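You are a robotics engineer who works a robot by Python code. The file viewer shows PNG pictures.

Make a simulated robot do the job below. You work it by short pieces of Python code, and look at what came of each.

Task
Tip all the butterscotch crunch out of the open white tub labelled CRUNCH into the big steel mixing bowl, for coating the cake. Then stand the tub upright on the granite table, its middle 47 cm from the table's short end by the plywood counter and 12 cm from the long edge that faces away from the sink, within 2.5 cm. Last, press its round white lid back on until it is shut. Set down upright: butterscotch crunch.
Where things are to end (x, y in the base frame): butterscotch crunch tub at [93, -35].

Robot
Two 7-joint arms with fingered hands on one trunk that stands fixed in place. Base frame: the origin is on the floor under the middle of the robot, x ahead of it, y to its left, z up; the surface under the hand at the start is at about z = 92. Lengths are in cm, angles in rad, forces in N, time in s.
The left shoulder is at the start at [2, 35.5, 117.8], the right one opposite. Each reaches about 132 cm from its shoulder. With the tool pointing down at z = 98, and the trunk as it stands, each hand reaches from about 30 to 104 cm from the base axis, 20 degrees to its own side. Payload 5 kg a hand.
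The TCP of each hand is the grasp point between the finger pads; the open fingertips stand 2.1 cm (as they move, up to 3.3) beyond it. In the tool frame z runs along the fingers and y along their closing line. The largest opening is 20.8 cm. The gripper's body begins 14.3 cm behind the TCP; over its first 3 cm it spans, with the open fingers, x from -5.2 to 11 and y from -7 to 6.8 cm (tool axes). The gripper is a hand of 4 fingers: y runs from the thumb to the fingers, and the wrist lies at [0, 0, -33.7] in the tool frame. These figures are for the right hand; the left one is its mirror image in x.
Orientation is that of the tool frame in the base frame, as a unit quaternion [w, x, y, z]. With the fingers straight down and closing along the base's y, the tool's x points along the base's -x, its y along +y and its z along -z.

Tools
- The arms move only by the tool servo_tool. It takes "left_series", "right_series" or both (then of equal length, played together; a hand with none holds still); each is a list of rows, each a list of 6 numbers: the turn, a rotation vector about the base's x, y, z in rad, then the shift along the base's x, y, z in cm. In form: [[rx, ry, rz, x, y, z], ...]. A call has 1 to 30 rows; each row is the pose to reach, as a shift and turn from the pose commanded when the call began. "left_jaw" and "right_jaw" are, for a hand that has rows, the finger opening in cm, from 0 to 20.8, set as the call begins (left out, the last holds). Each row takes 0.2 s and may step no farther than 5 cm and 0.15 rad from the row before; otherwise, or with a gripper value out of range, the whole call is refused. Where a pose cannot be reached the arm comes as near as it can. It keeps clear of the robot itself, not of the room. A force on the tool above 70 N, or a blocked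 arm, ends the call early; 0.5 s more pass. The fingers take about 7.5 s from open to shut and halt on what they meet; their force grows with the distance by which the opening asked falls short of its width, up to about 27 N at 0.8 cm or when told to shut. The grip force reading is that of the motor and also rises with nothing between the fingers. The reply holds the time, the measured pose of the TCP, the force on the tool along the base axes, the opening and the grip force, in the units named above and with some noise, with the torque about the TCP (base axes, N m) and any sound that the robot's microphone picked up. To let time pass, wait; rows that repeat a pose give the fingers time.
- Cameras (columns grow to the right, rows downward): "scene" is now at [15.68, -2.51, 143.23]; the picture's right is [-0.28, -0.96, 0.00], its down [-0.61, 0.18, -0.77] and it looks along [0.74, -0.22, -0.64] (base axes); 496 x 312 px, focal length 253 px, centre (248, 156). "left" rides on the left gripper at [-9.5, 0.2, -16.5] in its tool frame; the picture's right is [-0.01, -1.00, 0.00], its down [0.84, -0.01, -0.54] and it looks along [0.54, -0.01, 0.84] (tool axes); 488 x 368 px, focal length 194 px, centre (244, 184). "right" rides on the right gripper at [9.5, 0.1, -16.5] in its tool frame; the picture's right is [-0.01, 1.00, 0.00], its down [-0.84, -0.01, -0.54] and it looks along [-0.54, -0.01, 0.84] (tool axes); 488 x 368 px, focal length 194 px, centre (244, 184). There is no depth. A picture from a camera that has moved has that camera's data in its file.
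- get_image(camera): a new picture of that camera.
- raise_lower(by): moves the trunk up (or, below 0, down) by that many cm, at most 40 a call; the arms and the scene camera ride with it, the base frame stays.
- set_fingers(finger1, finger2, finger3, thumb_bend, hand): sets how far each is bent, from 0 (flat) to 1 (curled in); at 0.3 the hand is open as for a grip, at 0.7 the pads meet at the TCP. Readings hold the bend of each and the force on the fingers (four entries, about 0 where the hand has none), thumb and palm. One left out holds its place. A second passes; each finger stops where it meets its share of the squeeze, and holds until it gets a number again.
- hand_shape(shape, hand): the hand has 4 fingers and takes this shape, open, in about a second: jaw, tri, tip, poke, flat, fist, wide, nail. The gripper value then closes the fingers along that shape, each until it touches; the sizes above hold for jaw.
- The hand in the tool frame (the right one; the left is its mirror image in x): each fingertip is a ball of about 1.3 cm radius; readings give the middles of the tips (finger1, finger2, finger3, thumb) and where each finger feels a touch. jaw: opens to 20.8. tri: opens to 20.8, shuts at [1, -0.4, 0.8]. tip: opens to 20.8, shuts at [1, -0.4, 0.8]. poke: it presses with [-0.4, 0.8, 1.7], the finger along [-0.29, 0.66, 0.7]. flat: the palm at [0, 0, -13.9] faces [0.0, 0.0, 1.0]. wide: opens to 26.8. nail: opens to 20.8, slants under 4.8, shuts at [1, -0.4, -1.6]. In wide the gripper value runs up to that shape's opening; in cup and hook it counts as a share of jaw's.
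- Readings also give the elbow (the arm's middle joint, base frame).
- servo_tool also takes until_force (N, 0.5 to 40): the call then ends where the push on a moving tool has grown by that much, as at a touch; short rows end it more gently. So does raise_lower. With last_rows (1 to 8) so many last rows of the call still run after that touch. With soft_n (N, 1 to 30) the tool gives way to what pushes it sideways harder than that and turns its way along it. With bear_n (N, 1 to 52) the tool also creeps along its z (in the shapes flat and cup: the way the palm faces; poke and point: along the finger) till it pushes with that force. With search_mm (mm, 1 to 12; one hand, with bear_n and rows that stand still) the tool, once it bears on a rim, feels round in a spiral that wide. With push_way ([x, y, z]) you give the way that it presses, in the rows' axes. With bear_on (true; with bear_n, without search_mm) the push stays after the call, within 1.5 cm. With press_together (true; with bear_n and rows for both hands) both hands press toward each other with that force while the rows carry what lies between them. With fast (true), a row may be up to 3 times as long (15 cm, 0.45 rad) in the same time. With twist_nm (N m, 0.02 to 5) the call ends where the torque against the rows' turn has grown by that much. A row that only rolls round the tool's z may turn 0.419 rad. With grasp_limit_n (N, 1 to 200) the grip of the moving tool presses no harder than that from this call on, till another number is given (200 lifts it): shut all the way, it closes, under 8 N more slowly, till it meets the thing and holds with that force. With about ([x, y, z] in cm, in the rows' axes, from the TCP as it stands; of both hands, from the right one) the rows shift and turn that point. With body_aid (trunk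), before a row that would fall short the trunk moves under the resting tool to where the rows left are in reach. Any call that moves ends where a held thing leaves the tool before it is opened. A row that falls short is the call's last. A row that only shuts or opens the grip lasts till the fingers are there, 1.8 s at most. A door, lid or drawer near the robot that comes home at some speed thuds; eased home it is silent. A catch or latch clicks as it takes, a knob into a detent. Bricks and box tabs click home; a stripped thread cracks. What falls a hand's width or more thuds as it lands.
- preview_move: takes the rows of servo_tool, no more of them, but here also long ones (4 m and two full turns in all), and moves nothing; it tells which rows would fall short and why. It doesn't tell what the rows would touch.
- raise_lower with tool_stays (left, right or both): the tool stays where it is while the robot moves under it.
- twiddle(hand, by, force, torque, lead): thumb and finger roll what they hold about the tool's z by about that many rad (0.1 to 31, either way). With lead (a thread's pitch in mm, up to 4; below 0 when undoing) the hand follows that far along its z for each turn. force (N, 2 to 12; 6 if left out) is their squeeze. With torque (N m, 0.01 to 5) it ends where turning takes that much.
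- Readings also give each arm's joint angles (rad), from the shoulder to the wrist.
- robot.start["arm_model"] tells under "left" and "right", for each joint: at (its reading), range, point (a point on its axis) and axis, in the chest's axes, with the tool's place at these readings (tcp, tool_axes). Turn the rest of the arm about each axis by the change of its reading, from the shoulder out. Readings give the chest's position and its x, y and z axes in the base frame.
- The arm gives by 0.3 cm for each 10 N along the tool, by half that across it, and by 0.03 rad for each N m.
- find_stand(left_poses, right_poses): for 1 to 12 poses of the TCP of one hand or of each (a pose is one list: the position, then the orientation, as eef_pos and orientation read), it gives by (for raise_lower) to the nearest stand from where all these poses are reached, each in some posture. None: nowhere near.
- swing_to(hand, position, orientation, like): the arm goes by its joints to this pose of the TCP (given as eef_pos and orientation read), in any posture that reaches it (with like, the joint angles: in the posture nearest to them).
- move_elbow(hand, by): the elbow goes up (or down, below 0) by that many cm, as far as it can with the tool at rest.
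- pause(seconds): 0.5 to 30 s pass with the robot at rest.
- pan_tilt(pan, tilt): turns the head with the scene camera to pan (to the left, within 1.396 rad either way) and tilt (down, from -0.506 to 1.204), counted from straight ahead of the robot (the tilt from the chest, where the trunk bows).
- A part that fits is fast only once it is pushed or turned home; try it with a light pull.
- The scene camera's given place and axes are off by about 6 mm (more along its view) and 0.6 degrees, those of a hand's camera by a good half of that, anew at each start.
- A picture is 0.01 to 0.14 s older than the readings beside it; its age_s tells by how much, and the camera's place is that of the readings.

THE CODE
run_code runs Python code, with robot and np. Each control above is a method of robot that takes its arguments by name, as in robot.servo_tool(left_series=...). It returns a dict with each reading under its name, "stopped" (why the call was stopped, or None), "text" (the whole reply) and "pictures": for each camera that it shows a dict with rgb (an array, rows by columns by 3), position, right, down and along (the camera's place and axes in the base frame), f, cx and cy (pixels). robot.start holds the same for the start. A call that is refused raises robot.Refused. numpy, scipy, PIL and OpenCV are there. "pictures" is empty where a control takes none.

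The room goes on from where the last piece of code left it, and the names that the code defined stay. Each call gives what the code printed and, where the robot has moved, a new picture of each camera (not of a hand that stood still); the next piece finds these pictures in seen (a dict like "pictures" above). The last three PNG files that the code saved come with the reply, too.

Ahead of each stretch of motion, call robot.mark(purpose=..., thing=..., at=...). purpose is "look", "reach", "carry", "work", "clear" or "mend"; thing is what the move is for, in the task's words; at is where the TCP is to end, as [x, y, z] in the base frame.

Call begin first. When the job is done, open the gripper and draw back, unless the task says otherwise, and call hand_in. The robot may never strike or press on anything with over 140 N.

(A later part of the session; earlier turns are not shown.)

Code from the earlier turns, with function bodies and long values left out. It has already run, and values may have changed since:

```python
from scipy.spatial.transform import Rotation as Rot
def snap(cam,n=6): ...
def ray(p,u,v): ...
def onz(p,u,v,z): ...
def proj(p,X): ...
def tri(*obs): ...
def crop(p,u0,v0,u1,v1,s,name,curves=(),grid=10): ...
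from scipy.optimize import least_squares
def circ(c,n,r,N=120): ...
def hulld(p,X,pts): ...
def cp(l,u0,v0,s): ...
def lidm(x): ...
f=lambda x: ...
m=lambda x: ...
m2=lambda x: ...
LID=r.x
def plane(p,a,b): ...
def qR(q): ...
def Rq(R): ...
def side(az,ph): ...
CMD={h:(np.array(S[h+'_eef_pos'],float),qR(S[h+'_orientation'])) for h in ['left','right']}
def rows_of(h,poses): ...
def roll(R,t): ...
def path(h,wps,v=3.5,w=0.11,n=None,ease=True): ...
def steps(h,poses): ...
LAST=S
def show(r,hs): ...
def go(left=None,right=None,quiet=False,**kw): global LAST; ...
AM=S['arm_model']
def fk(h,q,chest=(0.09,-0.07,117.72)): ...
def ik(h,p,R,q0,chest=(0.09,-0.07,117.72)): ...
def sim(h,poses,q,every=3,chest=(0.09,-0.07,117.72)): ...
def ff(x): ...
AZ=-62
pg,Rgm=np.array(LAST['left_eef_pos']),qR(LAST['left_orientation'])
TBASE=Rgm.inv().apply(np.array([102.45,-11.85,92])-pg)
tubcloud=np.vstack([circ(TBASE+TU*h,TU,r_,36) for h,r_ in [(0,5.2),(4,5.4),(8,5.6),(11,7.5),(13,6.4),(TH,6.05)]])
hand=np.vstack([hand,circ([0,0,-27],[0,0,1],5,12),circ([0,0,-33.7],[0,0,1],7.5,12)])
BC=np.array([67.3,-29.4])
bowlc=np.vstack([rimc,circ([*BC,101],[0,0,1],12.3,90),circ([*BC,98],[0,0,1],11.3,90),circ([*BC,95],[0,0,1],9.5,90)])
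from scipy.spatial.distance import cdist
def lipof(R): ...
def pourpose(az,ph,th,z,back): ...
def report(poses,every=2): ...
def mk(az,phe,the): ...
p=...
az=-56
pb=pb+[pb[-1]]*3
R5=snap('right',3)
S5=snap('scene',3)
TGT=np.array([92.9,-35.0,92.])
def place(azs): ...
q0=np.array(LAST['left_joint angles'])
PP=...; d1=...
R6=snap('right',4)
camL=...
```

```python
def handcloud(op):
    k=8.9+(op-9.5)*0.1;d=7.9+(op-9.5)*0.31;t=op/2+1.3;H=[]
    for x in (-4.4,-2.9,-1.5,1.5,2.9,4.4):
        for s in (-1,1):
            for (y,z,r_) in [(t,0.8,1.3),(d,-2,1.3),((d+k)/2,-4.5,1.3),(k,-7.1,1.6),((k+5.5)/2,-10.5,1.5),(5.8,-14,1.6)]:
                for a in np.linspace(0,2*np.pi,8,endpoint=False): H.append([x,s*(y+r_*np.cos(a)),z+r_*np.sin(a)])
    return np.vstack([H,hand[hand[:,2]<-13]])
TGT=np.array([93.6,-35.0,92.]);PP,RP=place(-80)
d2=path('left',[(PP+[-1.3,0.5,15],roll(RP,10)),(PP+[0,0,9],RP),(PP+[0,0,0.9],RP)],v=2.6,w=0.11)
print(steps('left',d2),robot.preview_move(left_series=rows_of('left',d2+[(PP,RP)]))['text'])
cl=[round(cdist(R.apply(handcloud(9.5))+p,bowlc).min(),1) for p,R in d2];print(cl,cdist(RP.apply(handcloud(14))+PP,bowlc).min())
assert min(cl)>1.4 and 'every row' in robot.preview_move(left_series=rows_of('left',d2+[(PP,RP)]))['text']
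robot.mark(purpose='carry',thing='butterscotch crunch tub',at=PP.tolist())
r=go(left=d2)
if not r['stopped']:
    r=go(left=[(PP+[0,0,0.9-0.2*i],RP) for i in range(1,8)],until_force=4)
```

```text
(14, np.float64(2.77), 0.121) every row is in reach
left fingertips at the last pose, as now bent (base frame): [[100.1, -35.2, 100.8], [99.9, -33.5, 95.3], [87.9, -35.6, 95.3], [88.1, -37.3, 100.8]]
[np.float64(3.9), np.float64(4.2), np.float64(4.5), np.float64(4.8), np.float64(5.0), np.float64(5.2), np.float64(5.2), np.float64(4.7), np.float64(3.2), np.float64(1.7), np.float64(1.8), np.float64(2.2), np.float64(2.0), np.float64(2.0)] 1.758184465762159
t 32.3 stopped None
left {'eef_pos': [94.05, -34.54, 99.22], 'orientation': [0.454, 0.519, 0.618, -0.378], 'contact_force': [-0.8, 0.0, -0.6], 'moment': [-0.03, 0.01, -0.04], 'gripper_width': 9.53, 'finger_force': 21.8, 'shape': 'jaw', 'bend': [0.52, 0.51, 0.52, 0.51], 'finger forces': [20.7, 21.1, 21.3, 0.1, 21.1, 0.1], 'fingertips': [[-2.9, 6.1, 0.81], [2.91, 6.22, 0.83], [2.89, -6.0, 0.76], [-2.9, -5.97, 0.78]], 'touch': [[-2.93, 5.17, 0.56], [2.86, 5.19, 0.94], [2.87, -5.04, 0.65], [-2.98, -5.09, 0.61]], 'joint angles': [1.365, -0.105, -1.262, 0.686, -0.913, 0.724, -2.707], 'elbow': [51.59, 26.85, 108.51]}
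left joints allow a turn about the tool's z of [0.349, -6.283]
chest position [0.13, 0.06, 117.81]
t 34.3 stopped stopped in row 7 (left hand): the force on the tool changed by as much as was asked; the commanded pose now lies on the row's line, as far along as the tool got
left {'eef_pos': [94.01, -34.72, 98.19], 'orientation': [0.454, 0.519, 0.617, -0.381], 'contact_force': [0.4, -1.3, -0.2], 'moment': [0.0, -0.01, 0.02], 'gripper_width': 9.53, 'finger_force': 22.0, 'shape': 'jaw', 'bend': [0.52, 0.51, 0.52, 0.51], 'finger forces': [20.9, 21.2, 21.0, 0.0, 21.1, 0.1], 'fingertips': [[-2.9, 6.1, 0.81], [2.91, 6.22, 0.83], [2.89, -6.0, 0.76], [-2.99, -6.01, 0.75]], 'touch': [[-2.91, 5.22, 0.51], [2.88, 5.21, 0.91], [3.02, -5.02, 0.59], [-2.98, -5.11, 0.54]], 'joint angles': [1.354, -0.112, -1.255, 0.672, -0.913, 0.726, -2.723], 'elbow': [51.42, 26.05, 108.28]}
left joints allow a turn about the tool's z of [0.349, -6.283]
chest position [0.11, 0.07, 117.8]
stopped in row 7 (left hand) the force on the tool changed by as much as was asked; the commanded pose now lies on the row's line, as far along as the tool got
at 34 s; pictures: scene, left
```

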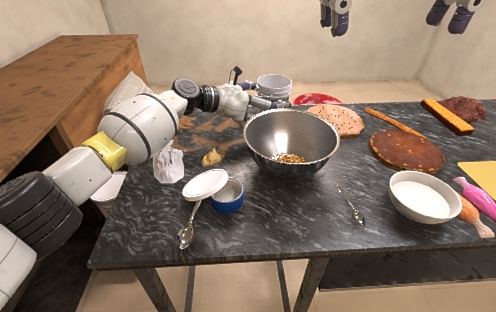

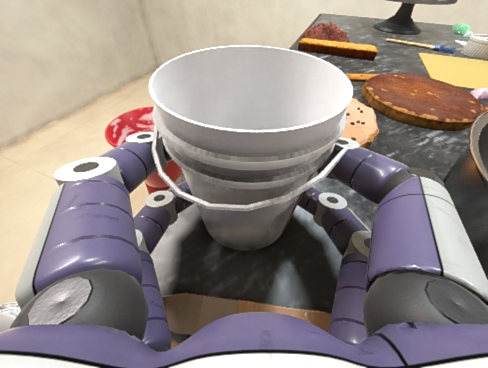

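```python
L7=snap('left',3);POSE7=(np.array(LAST['left_eef_pos']),qR(LAST['left_orientation']))
zt=RP.apply([0,0,1]);p7=CMD['left'][0]
END=np.array([102.,-5,113])
e1=path('left',[(p7-8*zt+[0.4,0,0],RP),(END,side(-80,15))],v=3.6)
print(steps('left',e1),robot.preview_move(left_series=rows_of('left',e1))['text'])
tubw=POSE7[1].apply(tubcloud)+POSE7[0]
print([(round(cdist(R.apply(handcloud(14.3))+p,bowlc).min(),1),round(cdist(R.apply(handcloud(14.3))+p,tubw).min(),1)) for p,R in e1])
robot.mark(purpose='clear',thing='butterscotch crunch tub',at=END.tolist())
r=go(left=[CMD['left']],left_jaw=14.6)
if r['left_gripper_width']>13.5:
    r=go(left=e1)
```

```text
(12, np.float64(3.74), 0.007) every row is in reach
left fingertips at the last pose, as now bent (base frame): [[108.0, -5.4, 115.6], [107.9, -3.9, 110.0], [95.9, -6.0, 110.0], [96.1, -7.5, 115.7]]
[(np.float64(1.7), np.float64(0.3)), (np.float64(1.3), np.float64(0.5)), (np.float64(1.9), np.float64(1.1)), (np.float64(2.6), np.float64(2.6)), (np.float64(3.9), np.float64(4.8)), (np.float64(6.1), np.float64(7.2)), (np.float64(8.4), np.float64(9.8)), (np.float64(11.1), np.float64(12.4)), (np.float64(14.1), np.float64(15.0)), (np.float64(17.5), np.float64(17.8)), (np.float64(19.9), np.float64(19.8)), (np.float64(21.2), np.float64(20.8))]
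t 35.7 stopped None
left {'eef_pos': [94.01, -34.73, 98.17], 'orientation': [0.454, 0.519, 0.617, -0.379], 'contact_force': [0.0, 0.7, -0.7], 'mean force': [0.21, 0.32, 0.1], 'moment': [0.04, 0.02, -0.01], 'gripper_width': 14.41, 'finger_force': 0.1, 'shape': 'jaw', 'bend': [0.42, 0.42, 0.42, 0.43], 'finger forces': [0.0, 0.1, 0.1, 0.0, 0.0, 0.0], 'fingertips': [[-2.95, 8.58, 0.88], [2.9, 8.62, 0.77], [2.91, -8.58, 0.9], [-3.02, -8.56, 0.87]], 'joint angles': [1.354, -0.112, -1.255, 0.674, -0.913, 0.726, -2.723], 'elbow': [51.42, 26.05, 108.28]}
left joints allow a turn about the tool's z of [0.349, -6.283]
chest position [0.12, 0.06, 117.8]
t 38.6 stopped None
left {'eef_pos': [101.81, -5.25, 113.07], 'orientation': [0.466, 0.51, 0.608, -0.391], 'contact_force': [0.7, -0.6, -0.1], 'moment': [0.07, -0.01, 0.0], 'gripper_width': 14.42, 'finger_force': 0.1, 'shape': 'jaw', 'bend': [0.42, 0.42, 0.42, 0.43], 'finger forces': [0.1, 0.0, 0.0, 0.0, 0.0, 0.1], 'fingertips': [[-2.95, 8.58, 0.88], [2.94, 8.54, 0.88], [2.91, -8.58, 0.9], [-3.02, -8.56, 0.87]], 'joint angles': [1.466, 0.215, -1.115, 0.705, -0.826, 1.065, -2.756], 'elbow': [52.4, 43.12, 114.32]}
left joints allow a turn about the tool's z of [0.175, -6.109]
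chest position [0.07, 0.01, 117.99]
at 39 s; pictures: scene, left
```

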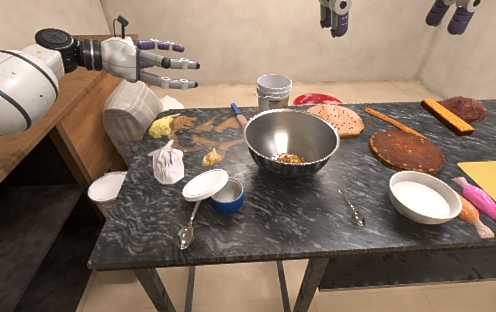

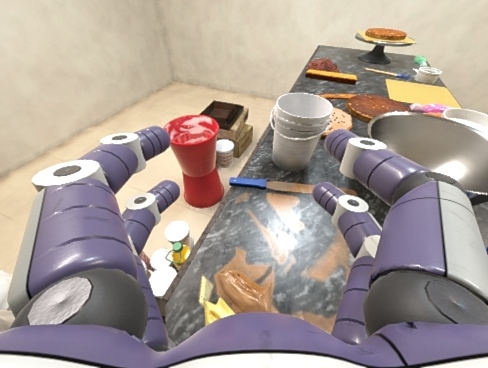

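```python
L8=snap('left',5);R8=snap('right',5);S8=snap('scene',5);ST8=LAST
est=circ([93.9,-35,107.3],[0,0,1],6.03,60)
crop(L8,260,85,345,180,11,'a.png',[(est,(0,0,255))]);crop(R8,255,190,335,275,12,'b.png',[(est,(0,0,255))]);crop(S8,245,65,305,115,16,'c.png',[(est,(0,0,255))])
LN=np.array([*LID[3:5],1]);LN/=np.linalg.norm(LN);LC=LID[:3].copy()
def lidR(n):
    z=-n;y=np.cross([0,0,1],n);y/=np.linalg.norm(y);return Rot.from_matrix(np.c_[np.cross(y,z),y,z])
def down(yaw): return side(yaw,90)
RL=lidR(LN);print(RL.as_matrix().T)
poses=[(LC+LN*14,RL),(LC+LN*0.8,RL),(LC+LN*8+[0,0,5],RL),([80,-20,116],down(20)),([93.9,-35,113],down(0)),([93.9,-35,108],down(0))]
print(robot.preview_move(right_series=rows_of('right',poses))['text'])
q=sim('right',path('right',poses),np.array(LAST['right_joint angles']),3)
```

```text
[[-0.69862994 -0.58446669  0.41269225]
 [-0.64165727  0.76699149  0.        ]
 [-0.31653144 -0.26480698 -0.91087052]]
right hand would fall short: row 1, 2, 3, 4, 5, 6 (row 1: joint 2, 6 at its end (1 is at the shoulder); short by 31.1 cm and 0.646 rad; another posture of the arm reaches the last pose; with body_aid the robot looks for a place from which the rows are in reach)
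right fingertips at the last pose, as now bent (base frame): [[91.0, -25.5, 107.2], [96.8, -25.5, 107.2], [96.8, -45.0, 107.2], [91.0, -45.0, 107.2]]
0 [ 55.5 -36.3 134.1] [-0.4   2.48  0.94  1.6   2.42 -1.79 -0.67] 0.0 [ 20. -65. 156.]
3 [ 60.9 -23.5 130.8] [-0.92  2.52  1.57  1.55  2.21 -1.95 -0.61] 4.9 [ 37. -62. 144.]
6 [ 64.8 -12.6 125.8] [-1.01  2.52  1.57  1.63  2.2  -1.77 -0.81] 13.44 [ 39. -62. 141.]
9 [ 66.9  -5.3 119.7] [-1.09  2.52  1.57  1.7   2.16 -1.64 -0.95] 19.03 [ 41. -62. 138.]
12 [ 67.7  -1.4 112.8] [-1.1   2.52  1.48  1.76  2.14 -1.51 -1.05] 21.77 [ 41. -62. 137.]
15 [ 67.2  -1.3 104.6] [-1.1   2.52  1.37  1.82  2.11 -1.4  -1.08] 21.51 [ 41. -63. 137.]
18 [63.7 -4.2 95.9] [-1.1   2.52  1.25  1.9   2.09 -1.33 -1.07] 19.01 [ 41. -63. 136.]
21 [ 65.6  -2.3 106.4] [-1.1   2.52  1.4   1.82  2.13 -1.45 -1.06] 20.41 [ 41. -62. 137.]
24 [ 69.9  -6.2 112. ] [-1.1   2.52  1.46  1.73  2.08 -1.52 -1.06] 17.17 [ 41. -62. 137.]
27 [ 76.6 -15.6 115.5] [-1.1   2.52  1.49  1.59  1.96 -1.56 -1.02] 9.62 [ 41. -62. 137.]
30 [ 83.9 -24.4 115.8] [-1.1   2.52  1.44  1.42  1.91 -1.58 -1.02] 7.69 [ 41. -62. 137.]
33 [ 92.2 -33.2 114.4] [-1.1   2.52  1.35  1.24  1.89 -1.54 -1.02] 8.5 [ 41. -63. 137.]
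36 [ 93.9 -35.  109.5] [-1.1   2.52  1.24  1.23  1.92 -1.45 -1.01] 8.39 [ 41. -63. 136.]
37 [ 93.9 -35.  108. ] [-1.1   2.52  1.22  1.24  1.93 -1.43 -1.01] 8.29 [ 41. -63. 136.]
at 39 s; pictures: scene, a.png, b.png, c.png
```

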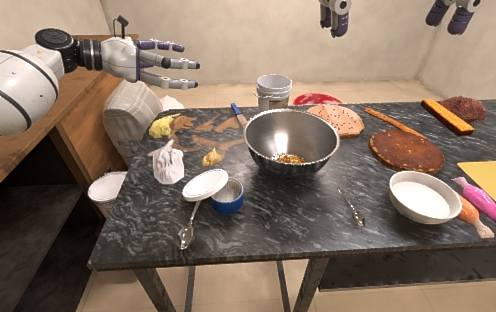

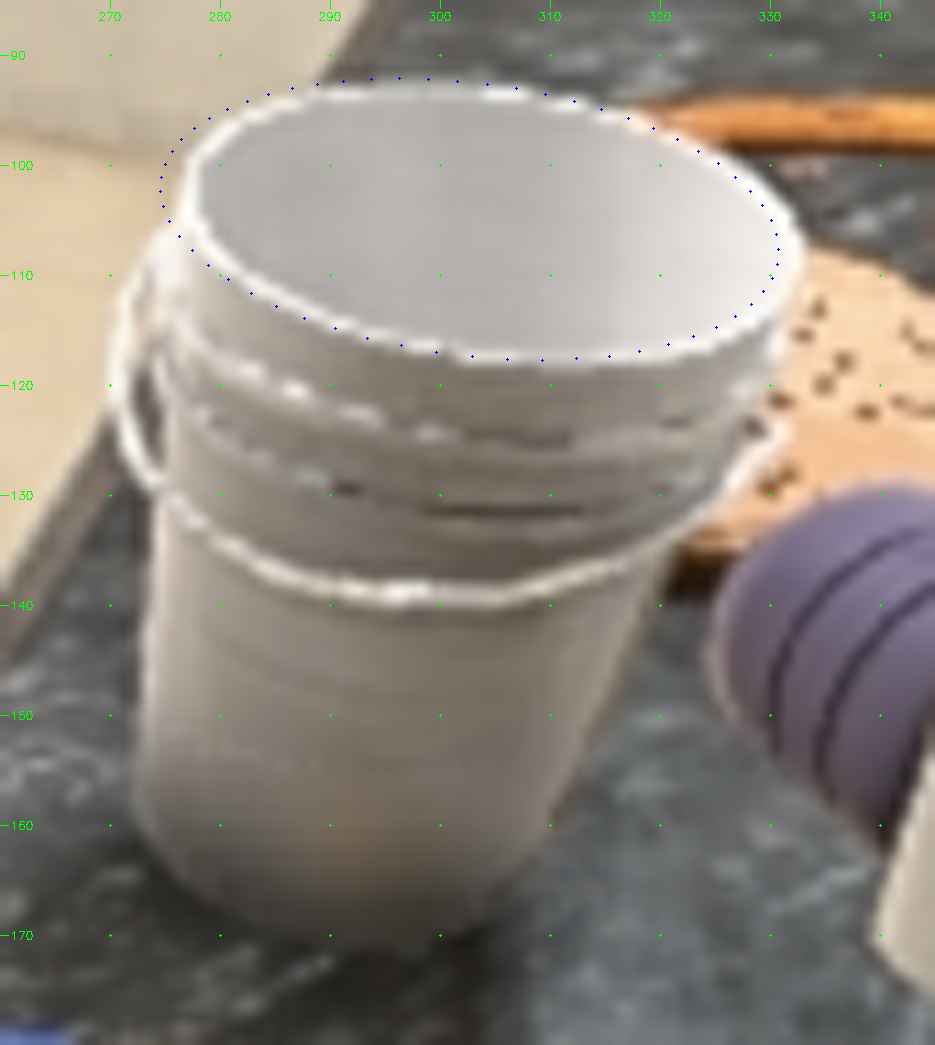

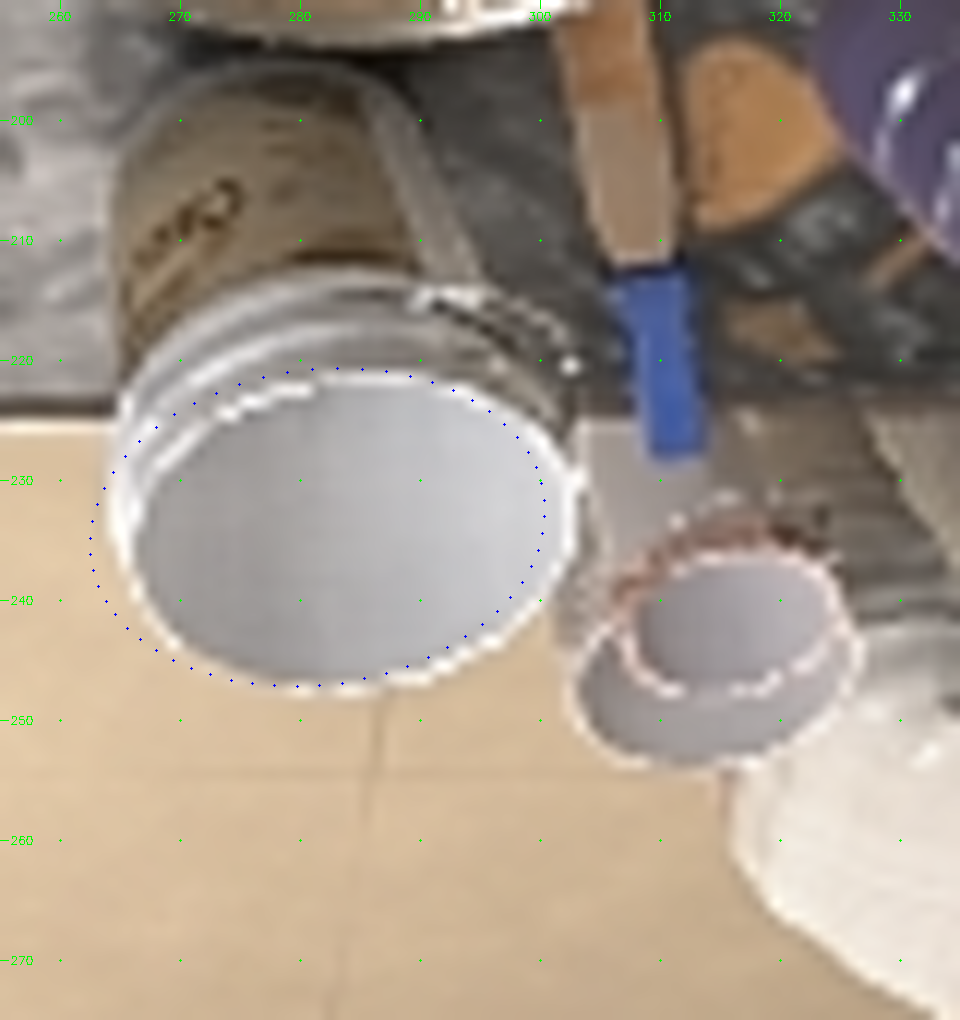

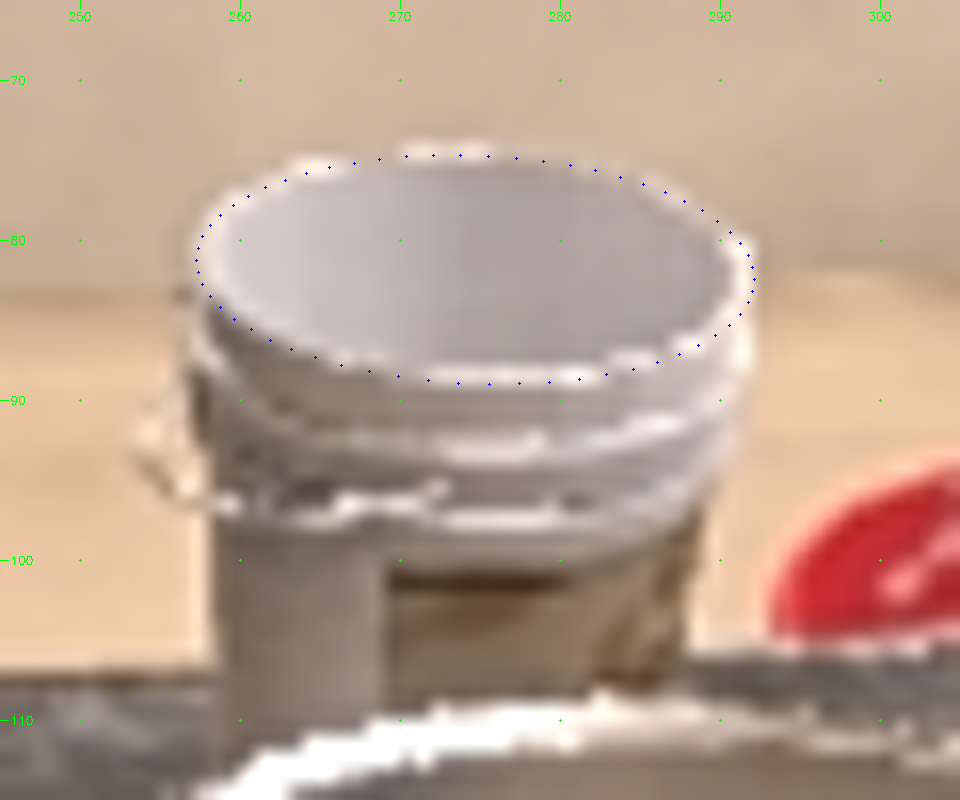

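```python
qr=np.array(LAST['right_joint angles']);print(qr)
def ik0(h,p,R,q0):
    lo,hi=np.array(AM[h]['range']).T;lo=lo+0.08;hi=hi-0.08
    def f(q):
        a,B,_=fk(h,q);return np.r_[a-p,(B*R.inv()).as_rotvec()*30,(q-q0)*0.02]
    r=least_squares(f,np.clip(q0,lo+1e-3,hi-1e-3),bounds=(lo,hi),max_nfev=30);return r.x,np.linalg.norm(r.fun[:6])
def swingeval(q0,q1,h='right'):
    F=[fk(h,q0+(q1-q0)*s) for s in np.linspace(0,1,21)];T=np.array([f[0] for f in F]);a,b=T[0],T[-1]
    s=np.clip((T-a)@(b-a)/((b-a)@(b-a)),0,1);dev=np.linalg.norm(T-a-np.outer(s,b-a),axis=1).max()
    return round(dev,1),round(T[:,2].min(),1),round(min(f[2][5][2] for f in F),1),round(min(f[2][3][2] for f in F),1)
rng=np.random.default_rng(0);lo,hi=np.array(AM['right']['range']).T
out=[]
import time;t0=time.time()
for nm,R in (('A',RL),('B',roll(RL,180))):
    for i in range(50):
        q,e=ik0('right',LC+LN*18,R,rng.uniform(lo,hi))
        if e<0.1: out.append((swingeval(qr,q),nm,np.round(q,2).tolist(),np.round(fk('right',q)[2][3]).tolist()))
out.sort()
for o in out[:25]: print([float(x) for x in o[0]],*o[1:])
print(time.time()-t0)
```

```text
[-0.368  2.438  0.92   1.628  2.407 -1.792 -0.644]
[41.3, 98.5, 108.0, 103.8] A [2.16, -0.22, -2.27, 0.81, 2.58, -1.91, -1.5] [44.0, -22.0, 143.0]
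[41.3, 98.5, 108.1, 103.8] B [2.16, -0.22, -2.27, 0.81, 2.57, -1.92, 1.64] [44.0, -22.0, 143.0]
[41.6, 98.4, 108.6, 103.8] B [2.14, -0.21, -2.22, 0.81, 2.53, -1.93, 1.66] [45.0, -22.0, 142.0]
[41.6, 98.4, 108.6, 103.8] B [2.14, -0.21, -2.22, 0.81, 2.53, -1.93, 1.66] [45.0, -22.0, 142.0]
[41.6, 98.4, 108.6, 103.8] B [2.14, -0.21, -2.22, 0.81, 2.53, -1.93, 1.66] [45.0, -22.0, 142.0]
[41.6, 98.4, 108.6, 103.8] B [2.14, -0.21, -2.22, 0.81, 2.53, -1.93, 1.66] [45.0, -22.0, 142.0]
[41.6, 98.4, 108.6, 103.8] B [2.14, -0.21, -2.22, 0.81, 2.53, -1.93, 1.66] [45.0, -22.0, 142.0]
[41.6, 98.4, 108.6, 103.8] B [2.14, -0.21, -2.22, 0.81, 2.53, -1.93, 1.66] [45.0, -22.0, 142.0]
[41.6, 98.4, 108.6, 103.8] B [2.14, -0.21, -2.22, 0.81, 2.53, -1.93, 1.66] [45.0, -22.0, 142.0]
[41.6, 98.4, 108.6, 103.8] B [2.14, -0.21, -2.22, 0.81, 2.53, -1.93, 1.66] [45.0, -22.0, 142.0]
[41.6, 98.4, 108.6, 103.8] B [2.14, -0.21, -2.22, 0.81, 2.53, -1.93, 1.66] [45.0, -22.0, 142.0]
[41.6, 98.4, 108.6, 103.8] B [2.14, -0.21, -2.22, 0.81, 2.53, -1.93, 1.66] [45.0, -22.0, 142.0]
[41.6, 98.4, 108.6, 103.8] B [2.14, -0.21, -2.22, 0.81, 2.53, -1.93, 1.66] [45.0, -22.0, 142.0]
[41.6, 98.4, 108.7, 103.8] A [2.14, -0.2, -2.22, 0.81, 2.53, -1.93, -1.48] [45.0, -22.0, 142.0]
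[41.6, 98.4, 108.7, 103.8] A [2.14, -0.2, -2.22, 0.81, 2.53, -1.93, -1.48] [45.0, -22.0, 142.0]
[41.6, 98.4, 108.7, 103.8] A [2.14, -0.2, -2.22, 0.81, 2.53, -1.93, -1.48] [45.0, -22.0, 142.0]
[41.6, 98.4, 108.7, 103.8] A [2.14, -0.2, -2.22, 0.81, 2.53, -1.93, -1.48] [45.0, -22.0, 142.0]
[41.6, 98.4, 108.7, 103.8] A [2.14, -0.2, -2.22, 0.81, 2.53, -1.93, -1.48] [45.0, -22.0, 142.0]
[77.1, 107.1, 106.8, 103.8] A [2.19, -0.25, -2.37, 0.81, -0.48, 1.89, 1.6] [43.0, -21.0, 144.0]
[77.2, 107.3, 107.4, 103.8] A [2.18, -0.23, -2.33, 0.81, -0.51, 1.9, 1.62] [44.0, -21.0, 144.0]
[77.2, 107.3, 107.4, 103.8] B [2.18, -0.23, -2.32, 0.81, -0.52, 1.9, -1.52] [44.0, -21.0, 144.0]
[77.3, 107.4, 107.7, 103.8] B [2.17, -0.23, -2.3, 0.81, -0.54, 1.91, -1.51] [44.0, -21.0, 143.0]
[77.4, 107.7, 108.5, 103.8] B [2.15, -0.21, -2.24, 0.81, -0.59, 1.92, -1.49] [45.0, -22.0, 143.0]
[77.5, 107.8, 108.7, 103.8] A [2.14, -0.2, -2.22, 0.81, -0.61, 1.93, 1.66] [45.0, -22.0, 142.0]
[77.5, 107.8, 108.7, 103.8] A [2.14, -0.2, -2.22, 0.81, -0.61, 1.93, 1.66] [45.0, -22.0, 142.0]
4.56995701789856
at 39 s; pictures: none, as the robot has not moved
```

```python
from scipy.optimize import minimize
M=AM['right'];AX=np.array(M['axis']);AX/=np.linalg.norm(AX,axis=1)[:,None];PT=np.array(M['point']);AT=np.array(M['at']);KK=[np.array([[0,-a[2],a[1]],[a[2],0,-a[0]],[-a[1],a[0],0]]) for a in AX];CH=np.array([0.09,-0.07,117.8])
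def fkb(Q):
    N=len(Q);R=np.tile(np.eye(3),(N,1,1));t=np.zeros((N,3));P=[]
    for i in range(7):
        P.append(R@PT[i]+t);d=(Q[:,i]-AT[i])[:,None,None];Ri=np.eye(3)+np.sin(d)*KK[i]+(1-np.cos(d))*(KK[i]@KK[i])
        t=np.einsum('nij,nj->ni',R,PT[i]-Ri@PT[i])+t;R=R@Ri
    return R@np.array(M['tcp'])+t+CH,R@np.array(M['tool_axes']).T,P[3]+CH,P[5]+CH
def seg(q0,q1):
    T,R,E,W=fkb(q0+np.outer(np.linspace(0,1,17),q1-q0));a,b=T[0],T[-1]
    s=np.clip((T-a)@(b-a)/((b-a)@(b-a)+1e-9),0,1);dev=np.linalg.norm(T-a-np.outer(s,b-a),axis=1).max()
    rot=np.arccos(np.clip((np.einsum('nij,nij->n',R[1:],R[:-1])-1)/2,-1,1)).sum()
    return dict(T=T,R=R,E=E,W=W,dev=dev,L=np.linalg.norm(np.diff(T,axis=0),axis=1).sum(),rot=rot,sink=min(a[2],b[2])-T[:,2].min())
PRE=LC+LN*13
def cost(q):
    s=seg(qr,q);rem=np.linalg.norm(s['T'][-1]-PRE);rr=np.arccos(np.clip((np.sum(s['R'][-1]*RL.as_matrix())-1)/2,-1,1));h=lambda x:max(0,x)**2
    return s['L']+rem+12*(s['rot']+rr)+5*(h(s['dev']-16)+h(s['sink']-2.5)+h(116-s['T'][:,2].min())+h(116-s['W'][:,2].min())+h(108-s['E'][:,2].min()))
res=[]
for q2max in (1.1,0.7,0.3):
    b=list(zip(lo+0.15,hi-0.15));b[1]=(-0.2,q2max);b[0]=(0.8,2.7);b[5]=(-1.85,-0.4);bst=None
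    for i in range(6):
        r=minimize(cost,np.clip(np.array([2,0.6,-1.6,1.8,2.2,-1.2,-1])+rng.normal(0,0.3,7),*np.array(b).T),bounds=b,method='L-BFGS-B',options=dict(maxiter=120))
        if bst is None or r.fun<bst.fun: bst=r
    s=seg(qr,bst.x);res.append(bst.x)
    print(q2max,round(bst.fun),np.round(bst.x,2),{k:round(float(s[k]),1) for k in('dev','L','rot','sink')})
    for i in range(0,17,4): print('  ',np.round(s['T'][i]),np.round(s['R'][i][:,2],2),np.round(s['R'][i][:,1],2),np.round(s['W'][i]),np.round(s['E'][i]))
```

```text
1.1 123 [ 0.95  1.1   0.3   2.36  2.19 -1.85 -0.47] {'dev': 16.1, 'L': 42.0, 'rot': 1.1, 'sink': 0.1}
   [ 55. -38. 134.] [ 0. -0. -1.] [0.21 0.98 0.  ] [ 55. -38. 168.] [ 19. -66. 155.]
   [ 46. -51. 135.] [ 0.16  0.14 -0.98] [0.3  0.94 0.18] [ 40. -55. 168.] [  6. -78. 146.]
   [ 40. -54. 131.] [ 0.28  0.3  -0.91] [0.22 0.9  0.37] [ 30. -64. 162.] [  2. -85. 130.]
   [ 38. -49. 127.] [ 0.36  0.47 -0.81] [-0.    0.87  0.5 ] [ 25. -65. 154.] [  8. -86. 115.]
   [ 36. -39. 126.] [ 0.4   0.59 -0.7 ] [-0.33  0.8   0.49] [ 23. -59. 149.] [ 22. -82. 108.]
0.7 148 [ 1.36  0.7   0.15  2.36  2.71 -1.85  0.31] {'dev': 16.3, 'L': 53.3, 'rot': 1.6, 'sink': 0.0}
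   [ 55. -38. 134.] [ 0. -0. -1.] [0.21 0.98 0.  ] [ 55. -38. 168.] [ 19. -66. 155.]
   [ 42. -50. 137.] [ 0.15  0.33 -0.93] [0.43 0.83 0.36] [ 37. -61. 169.] [  3. -81. 142.]
   [ 33. -49. 134.] [ 0.17  0.64 -0.75] [0.38 0.66 0.64] [ 27. -71. 159.] [  4. -87. 121.]
   [ 26. -40. 131.] [ 0.    0.78 -0.63] [0.15 0.62 0.77] [ 26. -66. 152.] [ 21. -82. 108.]
   [ 17. -31. 129.] [-0.15  0.66 -0.73] [-0.23  0.7   0.68] [ 22. -53. 153.] [ 41. -69. 113.]
0.3 188 [ 1.74  0.3   0.67  2.24  2.71 -1.85  1.03] {'dev': 16.7, 'L': 62.1, 'rot': 2.2, 'sink': 0.0}
   [ 55. -38. 134.] [ 0. -0. -1.] [0.21 0.98 0.  ] [ 55. -38. 168.] [ 19. -66. 155.]
   [ 38. -51. 145.] [ 0.33  0.44 -0.83] [0.45 0.7  0.55] [ 27. -65. 173.] [  1. -83. 137.]
   [ 25. -52. 145.] [ 0.39  0.8  -0.45] [0.32 0.34 0.88] [ 12. -80. 160.] [  9. -86. 114.]
   [ 16. -47. 144.] [ 0.1   0.97 -0.22] [0.11 0.2  0.97] [ 12. -79. 151.] [ 33. -75. 109.]
   [  5. -38. 141.] [-0.2   0.9  -0.38] [-0.18  0.35  0.92] [ 12. -68. 154.] [ 49. -53. 129.]
at 39 s; pictures: none, as the robot has not moved
```

```python
PRE=LC+LN*17
h2=lambda x:max(0,x)**2
def pen(s): return 5*(h2(s['dev']-15)+h2(s['sink']-2)+h2(118-s['W'][:,2].min())+h2(110-s['E'][:,2].min())+h2(42-s['T'][:,0].min())+np.sum(np.clip(119-s['T'][:,2],0,None)**2*np.clip((24-np.linalg.norm(s['T'][:,:2]-BC,axis=1))/4,0,1)))
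def cost2(x):
    a=seg(qr,x[:7]);b=seg(x[:7],x[7:])
    return a['L']+b['L']+12*(a['rot']+b['rot'])+pen(a)+pen(b)+3*np.sum((b['T'][-1]-PRE)**2)+600*np.sum((b['R'][-1]-RL.as_matrix())**2)+1.5*(np.linalg.norm(x[:7]-qr)+np.linalg.norm(x[7:]-x[:7]))
qg=np.array([2.14,-0.21,-2.22,0.81,2.53,-1.9,-1.48]);B=list(zip(lo+0.1,hi-0.1))*2;sol=[]
for i in range(14):
    x0=np.r_[np.array([rng.uniform(-0.5,2.7),1.57,0,2.1,2.3,-1,-1]),qg];x0[2]=0.5-x0[0];x0[:7]+=rng.normal(0,0.2,7)
    r=minimize(cost2,np.clip(x0,*np.array(B).T),bounds=B,method='L-BFGS-B',options=dict(maxiter=250));sol.append((r.fun,r.x))
sol.sort(key=lambda a:a[0]);print([round(s[0]) for s in sol])
for fval,x in sol[:3]:
    print(round(fval),np.round(x,2))
    for s in (seg(qr,x[:7]),seg(x[:7],x[7:])):
        print({k:round(float(s[k]),1) for k in('dev','L','rot','sink')})
        for i in range(0,17,4): print('  ',np.round(s['T'][i]),np.round(s['R'][i][:,2],2),np.round(s['R'][i][:,1],2),np.round(s['W'][i]),np.round(s['E'][i]))
```

```text
[135, 137, 137, 137, 137, 138, 138, 139, 139, 139, 139, 142, 142, 146]
135 [ 1.09  1.76 -0.46  2.33  2.76 -0.65 -0.93  2.07 -0.08 -1.97  0.95  2.32
 -1.91 -1.33]
{'dev': 7.2, 'L': 23.3, 'rot': 1.5, 'sink': 0.0}
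   [ 55. -38. 134.] [ 0. -0. -1.] [0.21 0.98 0.  ] [ 55. -38. 168.] [ 19. -66. 155.]
   [ 52. -43. 135.] [ 0.22  0.24 -0.94] [0.25 0.92 0.29] [ 45. -52. 167.] [  5. -73. 152.]
   [ 50. -44. 135.] [ 0.41  0.51 -0.76] [0.16 0.78 0.61] [ 36. -61. 160.] [ -4. -79. 144.]
   [ 49. -39. 136.] [ 0.49  0.74 -0.46] [-0.03  0.54  0.84] [ 32. -64. 151.] [ -7. -84. 133.]
   [ 46. -30. 139.] [ 0.44  0.89 -0.14] [-0.22  0.26  0.94] [ 31. -60. 144.] [ -3. -86. 124.]
{'dev': 7.6, 'L': 55.5, 'rot': 2.1, 'sink': 2.2}
   [ 46. -30. 139.] [ 0.44  0.89 -0.14] [-0.22  0.26  0.94] [ 31. -60. 144.] [ -3. -86. 124.]
   [ 57. -27. 133.] [ 0.14  0.98 -0.17] [-0.21  0.19  0.96] [ 53. -60. 139.] [ 19. -84. 116.]
   [ 64. -12. 122.] [-0.23  0.87 -0.43] [-0.25  0.37  0.89] [ 72. -42. 136.] [ 39. -71. 120.]
   [ 65.  -1. 111.] [-0.43  0.43 -0.79] [-0.45  0.66  0.6 ] [ 80. -16. 137.] [ 49. -51. 130.]
   [ 68.   0. 111.] [-0.29 -0.23 -0.93] [-0.64  0.77  0.01] [ 78.   8. 142.] [ 47. -28. 141.]
137 [ 1.08  1.67 -0.38  2.25  2.74 -0.91 -1.04  2.09 -0.1  -2.    0.93  2.35
 -1.91 -1.36]
{'dev': 9.9, 'L': 27.9, 'rot': 1.4, 'sink': 0.0}
   [ 55. -38. 134.] [ 0. -0. -1.] [0.21 0.98 0.  ] [ 55. -38. 168.] [ 19. -66. 155.]
   [ 51. -45. 135.] [ 0.19  0.23 -0.95] [0.23 0.93 0.27] [ 44. -53. 168.] [  5. -74. 151.]
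   [ 48. -46. 135.] [ 0.35  0.5  -0.79] [0.11 0.82 0.57] [ 36. -63. 161.] [ -3. -80. 142.]
   [ 46. -41. 135.] [ 0.39  0.75 -0.54] [-0.11  0.62  0.78] [ 33. -66. 153.] [ -5. -84. 131.]
   [ 43. -30. 137.] [ 0.3   0.92 -0.27] [-0.34  0.37  0.86] [ 33. -61. 146.] [  0. -86. 123.]
{'dev': 7.4, 'L': 56.4, 'rot': 2.0, 'sink': 2.1}
   [ 43. -30. 137.] [ 0.3   0.92 -0.27] [-0.34  0.37  0.86] [ 33. -61. 146.] [  0. -86. 123.]
   [ 55. -27. 132.] [-0.    0.97 -0.25] [-0.32  0.24  0.92] [ 55. -60. 141.] [ 22. -83. 116.]
   [ 62. -13. 122.] [-0.33  0.82 -0.47] [-0.33  0.36  0.87] [ 73. -40. 137.] [ 41. -69. 120.]
   [ 64.  -1. 111.] [-0.48  0.38 -0.79] [-0.49  0.63  0.6 ] [ 80. -14. 138.] [ 50. -49. 131.]
   [ 68.   0. 111.] [-0.29 -0.23 -0.93] [-0.64  0.76  0.01] [ 78.   8. 142.] [ 47. -27. 141.]
137 [ 1.19  1.55 -0.62  2.21  2.76 -0.83 -1.    2.08 -0.09 -1.98  0.94  2.33
 -1.91 -1.34]
{'dev': 11.3, 'L': 33.1, 'rot': 1.5, 'sink': 1.8}
   [ 55. -38. 134.] [ 0. -0. -1.] [0.21 0.98 0.  ] [ 55. -38. 168.] [ 19. -66. 155.]
   [ 51. -47. 135.] [ 0.2   0.27 -0.94] [0.28 0.91 0.32] [ 45. -56. 166.] [  5. -75. 150.]
   [ 50. -48. 133.] [ 0.36  0.57 -0.74] [0.18 0.73 0.66] [ 38. -68. 158.] [ -3. -82. 139.]
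   [ 50. -41. 133.] [ 0.38  0.82 -0.43] [-0.03  0.47  0.88] [ 37. -69. 147.] [ -2. -86. 127.]
   [ 47. -28. 136.] [ 0.24  0.96 -0.15] [-0.21  0.2   0.96] [ 39. -61. 141.] [  6. -86. 119.]
{'dev': 4.2, 'L': 50.0, 'rot': 1.9, 'sink': 2.4}
   [ 47. -28. 136.] [ 0.24  0.96 -0.15] [-0.21  0.2   0.96] [ 39. -61. 141.] [  6. -86. 119.]
   [ 57. -22. 130.] [-0.06  0.97 -0.23] [-0.21  0.22  0.95] [ 59. -54. 137.] [ 26. -81. 116.]
   [ 62.  -9. 119.] [-0.35  0.79 -0.5 ] [-0.29  0.42  0.86] [ 74. -35. 136.] [ 42. -67. 121.]
   [ 65.  -1. 110.] [-0.46  0.35 -0.82] [-0.49  0.67  0.56] [ 80. -12. 137.] [ 50. -48. 131.]
   [ 68.   0. 110.] [-0.29 -0.23 -0.93] [-0.64  0.77  0.01] [ 78.   8. 142.] [ 47. -28. 141.]
at 39 s; pictures: none, as the robot has not moved
```

```python
robot.mark(purpose='look',thing='room beside the right elbow',at=CMD['right'][0].tolist())
r=robot.pan_tilt(pan=-1.39,tilt=0.55)
SR=snap('scene',3)
x=sol[0][1];EE=np.vstack([seg(qr,x[:7])['E'],seg(x[:7],x[7:])['E']])
crop(SR,0,0,496,312,3,'a.png',[(EE,(255,0,0))],grid=0)
r=robot.pan_tilt(pan=-0.284,tilt=0.693);LAST=r
```

```text
at 42 s; pictures: scene, a.png
```

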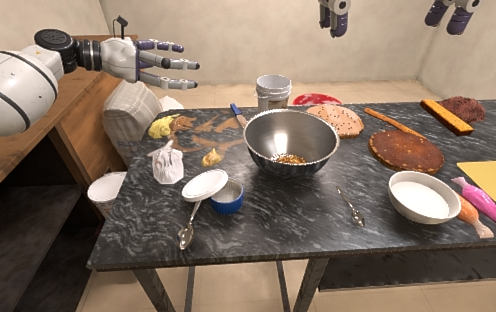

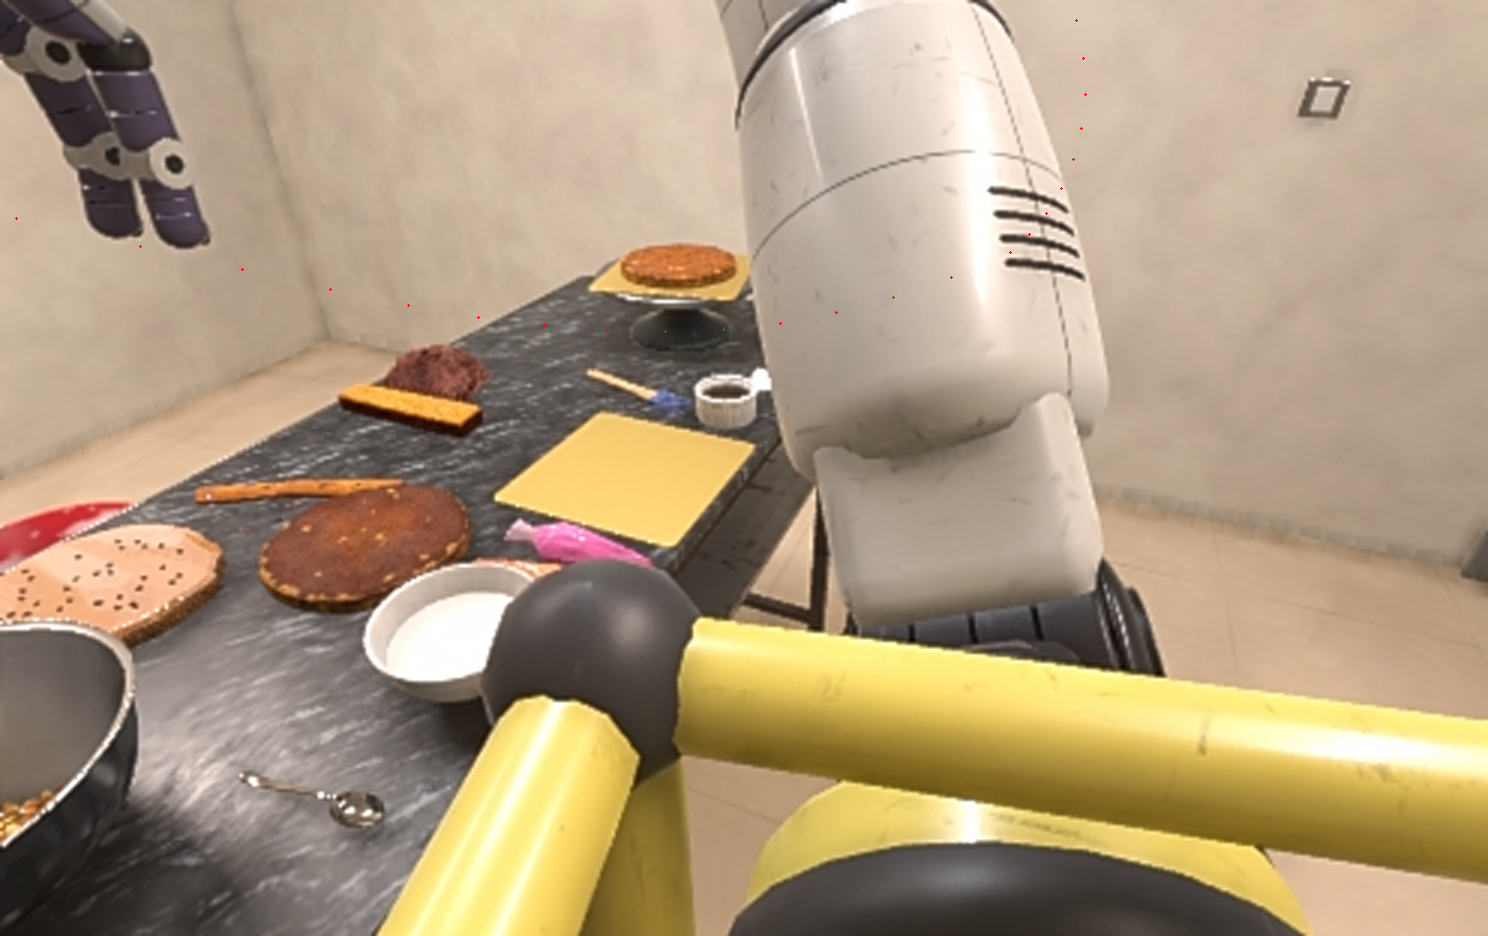

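```python
x=sol[0][1].copy();HR=handcloud(17)*[-1,1,1]
lw=LAST['left_joint angles'];lp=fk('left',lw)[2]
lcl=np.vstack([CMD['left'][1].apply(handcloud(14.4))+CMD['left'][0]]+[lp[3]+(lp[5]-lp[3])*s for s in np.linspace(0,1,10)])
mn=[]
for s in (seg(qr,x[:7]),seg(x[:7],x[7:])):
    for T,R in zip(s['T'],s['R']):
        H=HR@R.T+T;mn.append([cdist(H,bowlc).min(),cdist(H,tubw).min(),cdist(H,lcl).min(),H[:,2].min()])
mn=np.min(mn,0);print(mn)
assert mn[0]>4 and mn[1]>4 and mn[2]>6 and mn[3]>100
robot.mark(purpose='reach',thing='round white lid',at=(LC+LN*0.8).tolist())
p,R,_=fk('right',x[:7])
r=robot.swing_to(hand='right',position=p.tolist(),orientation=[float(a) for a in Rq(R)],like=x[:7].tolist());show(r,['right']);LAST=r;CMD['right']=(p,R)
if not r['stopped'] and np.abs(np.array(r['right_joint angles'])-x[:7]).max()<0.25:
    p,R,_=fk('right',x[7:])
    r=robot.swing_to(hand='right',position=p.tolist(),orientation=[float(a) for a in Rq(R)],like=x[7:].tolist());show(r,['right']);LAST=r;CMD['right']=(p,R)
print(CMD['right'][0],Rq(CMD['right'][1]))
```

```text
[  3.57917887  20.89185453   9.09142623 101.7206874 ]
Traceback (most recent call last):
  File "code30", line 10, in <module>
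    assert mn[0]>4 and mn[1]>4 and mn[2]>6 and mn[3]>100
           ^^^^^^^^^^^^^^^^^^^^^^^^^^^^^^^^^^^^^^^^^^^^^
AssertionError
at 42 s; pictures: none, as the robot has not moved
```

```python
n2=LN+np.array([0,0,0.45]);n2/=np.linalg.norm(n2)
qg2,e=ik0('right',LC+LN*17+[-1,-0.5,2.5],lidR(n2),x[7:]);print(np.round(qg2,2),e);x[7:]=qg2
mn=[]
for s in (seg(qr,x[:7]),seg(x[:7],x[7:])):
    print(s['dev'],s['sink'])
    for T,R in zip(s['T'],s['R']):
        H=HR@R.T+T;mn.append([cdist(H,bowlc).min(),cdist(H,tubw).min(),cdist(H,lcl).min(),H[:,2].min()])
mn=np.min(mn,0);print(mn)
assert mn[0]>4 and mn[1]>4 and mn[2]>6 and mn[3]>100
robot.mark(purpose='reach',thing='round white lid',at=(LC+LN*0.8).tolist())
p,R,_=fk('right',x[:7])
r=robot.swing_to(hand='right',position=p.tolist(),orientation=[float(a) for a in Rq(R)],like=x[:7].tolist());show(r,['right']);LAST=r;CMD['right']=(p,R)
if not r['stopped'] and np.abs(np.array(r['right_joint angles'])-x[:7]).max()<0.25:
    p,R,_=fk('right',x[7:])
    r=robot.swing_to(hand='right',position=p.tolist(),orientation=[float(a) for a in Rq(R)],like=x[7:].tolist());show(r,['right']);LAST=r;CMD['right']=(p,R)
print(CMD['right'][0],Rq(CMD['right'][1]))
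```

```text
[ 2.11 -0.02 -1.91  1.05  2.29 -1.86 -1.28] 4.518999781266867e-05
7.182042091258928 0.0
6.701253591006538 1.5837827777686897
[  5.68272661  22.74950291  10.88379341 105.49660112]
t 47.6 stopped None
right {'eef_pos': [45.67, -29.98, 138.73], 'orientation': [0.25, 0.057, 0.754, 0.605], 'contact_force': [-1.1, -0.2, 0.6], 'moment': [-0.02, 0.03, -0.02], 'gripper_width': 16.81, 'finger_force': 0.1, 'shape': 'jaw', 'bend': [0.37, 0.37, 0.37, 0.38], 'finger forces': [0.0, 0.0, 0.1, 0.0, 0.0, 0.1], 'fingertips': [[2.92, 9.74, 0.81], [-2.85, 9.68, 0.77], [-2.86, -9.84, 0.86], [2.89, -9.81, 0.82]], 'joint angles': [0.604, 2.309, -0.325, 2.335, 0.637, 0.73, 1.21], 'elbow': [-13.81, -74.01, 147.25]}
chest position [0.09, 0.03, 117.94]
[ 45.85801369 -29.9779608  138.63445863] [np.float64(0.2472856780737994), np.float64(0.05536219775512357), np.float64(0.7542012538914994), np.float64(0.6057766000001931)]
at 48 s; pictures: scene, right
```

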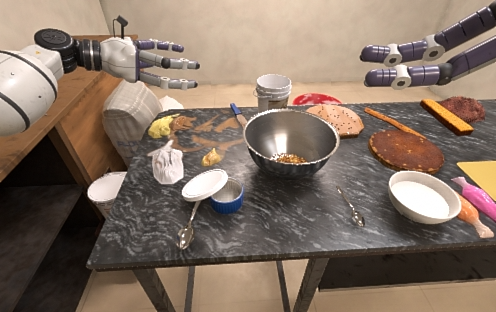

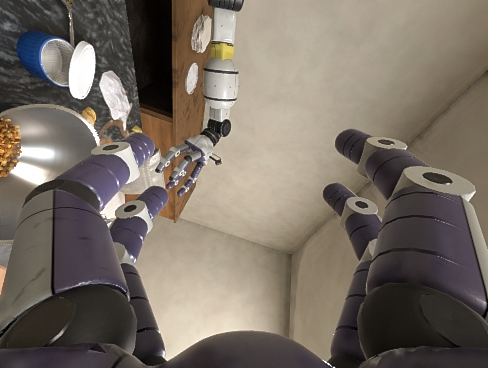

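```python
print(r['text'][:300])
qr=np.array(LAST['right_joint angles']);R9=snap('right',3)
def evalgoal(p,R,N=60):
    S_=[]
    for i in range(N):
        q0=rng.uniform(lo,hi)
        f=lambda q:(lambda T,RR,E,W:np.r_[T[0]-p,(RR[0]-R.as_matrix()).ravel()*20])(*fkb(q[None]))
        o=least_squares(f,q0,bounds=(lo,hi),max_nfev=60)
        if np.linalg.norm(o.fun)<0.1 and all(np.abs(o.x-s).max()>0.15 for s in S_): S_.append(o.x)
    for q in sorted(S_,key=lambda q:np.linalg.norm(q-qr)):
        s=seg(qr,q);mn=np.min([[cdist(H,bowlc).min(),cdist(H,tubw).min(),cdist(H,lcl).min(),H[:,2].min()] for H in [HR@R_.T+T for T,R_ in zip(s['T'],s['R'])]],0)
        print(np.round(q,2),{k:round(float(s[k]),1) for k in('dev','L','rot','sink')},np.round(mn,1),'Emin',round(s['E'][:,2].min()),'Wmin',round(s['W'][:,2].min()))
evalgoal(LC+LN*17+[-1,-0.5,2.5],lidR(n2))
print();evalgoal(np.array([65,-3,116.]),lidR((LN+[0,0,1.2])/np.linalg.norm(LN+[0,0,1.2])))
```

```text
time_s: 47.6
left_eef_pos: [101.79, -5.26, 113.09]
left_orientation: [0.466, 0.511, 0.608, -0.39]
left_contact_force: [-0.2, -0.4, 0.6]
left_moment: [0.04, -0.03, 0.02]
left_gripper_width: 14.42
left_finger_force: 0.0
left_shape: jaw
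left_bend: [0.42, 0.42, 0.42, 0.43]
left_finger forces: [0.0, 0.0,
[ 1.95  0.02 -1.61  1.05 -1.11  2.01  1.96] {'dev': 13.0, 'L': 69.0, 'rot': 2.6, 'sink': 1.6} [  0.6  17.   10.8 104.1] Emin 113 Wmin 129
[ 2.09 -0.01 -1.87  1.05 -0.89  1.88  1.87] {'dev': 13.0, 'L': 71.0, 'rot': 2.7, 'sink': 1.8} [  2.3  17.6  10.9 103.8] Emin 114 Wmin 127
[ 2.21 -0.06 -2.1   1.05 -0.69  1.78  1.77] {'dev': 13.3, 'L': 74.9, 'rot': 2.8, 'sink': 2.3} [  4.2  16.7  10.9 103. ] Emin 115 Wmin 125
[ 2.29 -0.11 -2.26  1.05 -0.53  1.72  1.69] {'dev': 13.8, 'L': 78.8, 'rot': 2.9, 'sink': 3.0} [  5.   14.6  10.9 102.1] Emin 115 Wmin 123
[ 1.96  0.01 -1.62  1.05  2.04 -2.   -1.18] {'dev': 55.0, 'L': 151.6, 'rot': 3.8, 'sink': 6.6} [ 2.7  0.   0.3 98.8] Emin 113 Wmin 129
[ 2.04  0.   -1.77  1.05  2.17 -1.92 -1.23] {'dev': 53.9, 'L': 150.2, 'rot': 3.7, 'sink': 7.1} [ 2.4  0.3  0.3 98.1] Emin 114 Wmin 128

[ 2.    0.15 -1.56  1.27 -1.09  1.93  2.06] {'dev': 9.3, 'L': 60.2, 'rot': 2.5, 'sink': 1.1} [  3.8  22.3  15.4 108. ] Emin 115 Wmin 132
[ 2.24  0.11 -1.94  1.27 -0.8   1.72  1.9 ] {'dev': 10.2, 'L': 64.5, 'rot': 2.6, 'sink': 1.3} [  6.3  24.2  15.4 108. ] Emin 116 Wmin 130
[ 2.33  0.06 -2.1   1.27 -0.66  1.64  1.82] {'dev': 10.7, 'L': 68.2, 'rot': 2.7, 'sink': 1.6} [  7.2  23.8  15.4 107.5] Emin 116 Wmin 129
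[ 1.95  0.15 -1.49  1.27  2.   -1.97 -1.06] {'dev': 50.1, 'L': 137.6, 'rot': 3.6, 'sink': 3.7} [  1.6   0.5   1.6 104.5] Emin 114 Wmin 132
[ 2.08  0.15 -1.7   1.27  2.15 -1.85 -1.13] {'dev': 48.8, 'L': 136.0, 'rot': 3.6, 'sink': 3.8} [  2.3   0.3   0.9 104.4] Emin 115 Wmin 131
[ 2.21  0.12 -1.9   1.27  2.31 -1.74 -1.22] {'dev': 47.3, 'L': 134.6, 'rot': 3.5, 'sink': 4.4} [  2.6   1.2   2.  103.8] Emin 116 Wmin 130
[ 2.45 -0.02 -2.31  1.27  2.68 -1.56 -1.46] {'dev': 44.1, 'L': 133.4, 'rot': 3.5, 'sink': 7.5} [  2.2   0.5   1.2 100.8] Emin 116 Wmin 127
at 48 s; pictures: none, as the robot has not moved
```

```python
n3=(LN+[0,0,1.2])/np.linalg.norm(LN+[0,0,1.2]);p,R=np.array([65,-3,116.5]),lidR(n3)
r=robot.swing_to(hand='right',position=p.tolist(),orientation=[float(a) for a in Rq(R)],like=[2.26,0.10,-1.98,1.27,-0.77,1.70,1.88]);show(r,['right']);LAST=r;CMD['right']=(p,R);print(Rq(R))
```

```text
Traceback (most recent call last):
  File "code33", line 3, in <module>
    r=robot.swing_to(hand='right',position=p.tolist(),orientation=[float(a) for a in Rq(R)],like=[2.26,0.10,-1.98,1.27,-0.77,1.70,1.88]);show(r,['right']);LAST=r;CMD['right']=(p,R);print(Rq(R))
Refused: it found no way there; nothing moved
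at 48 s; pictures: scene
```

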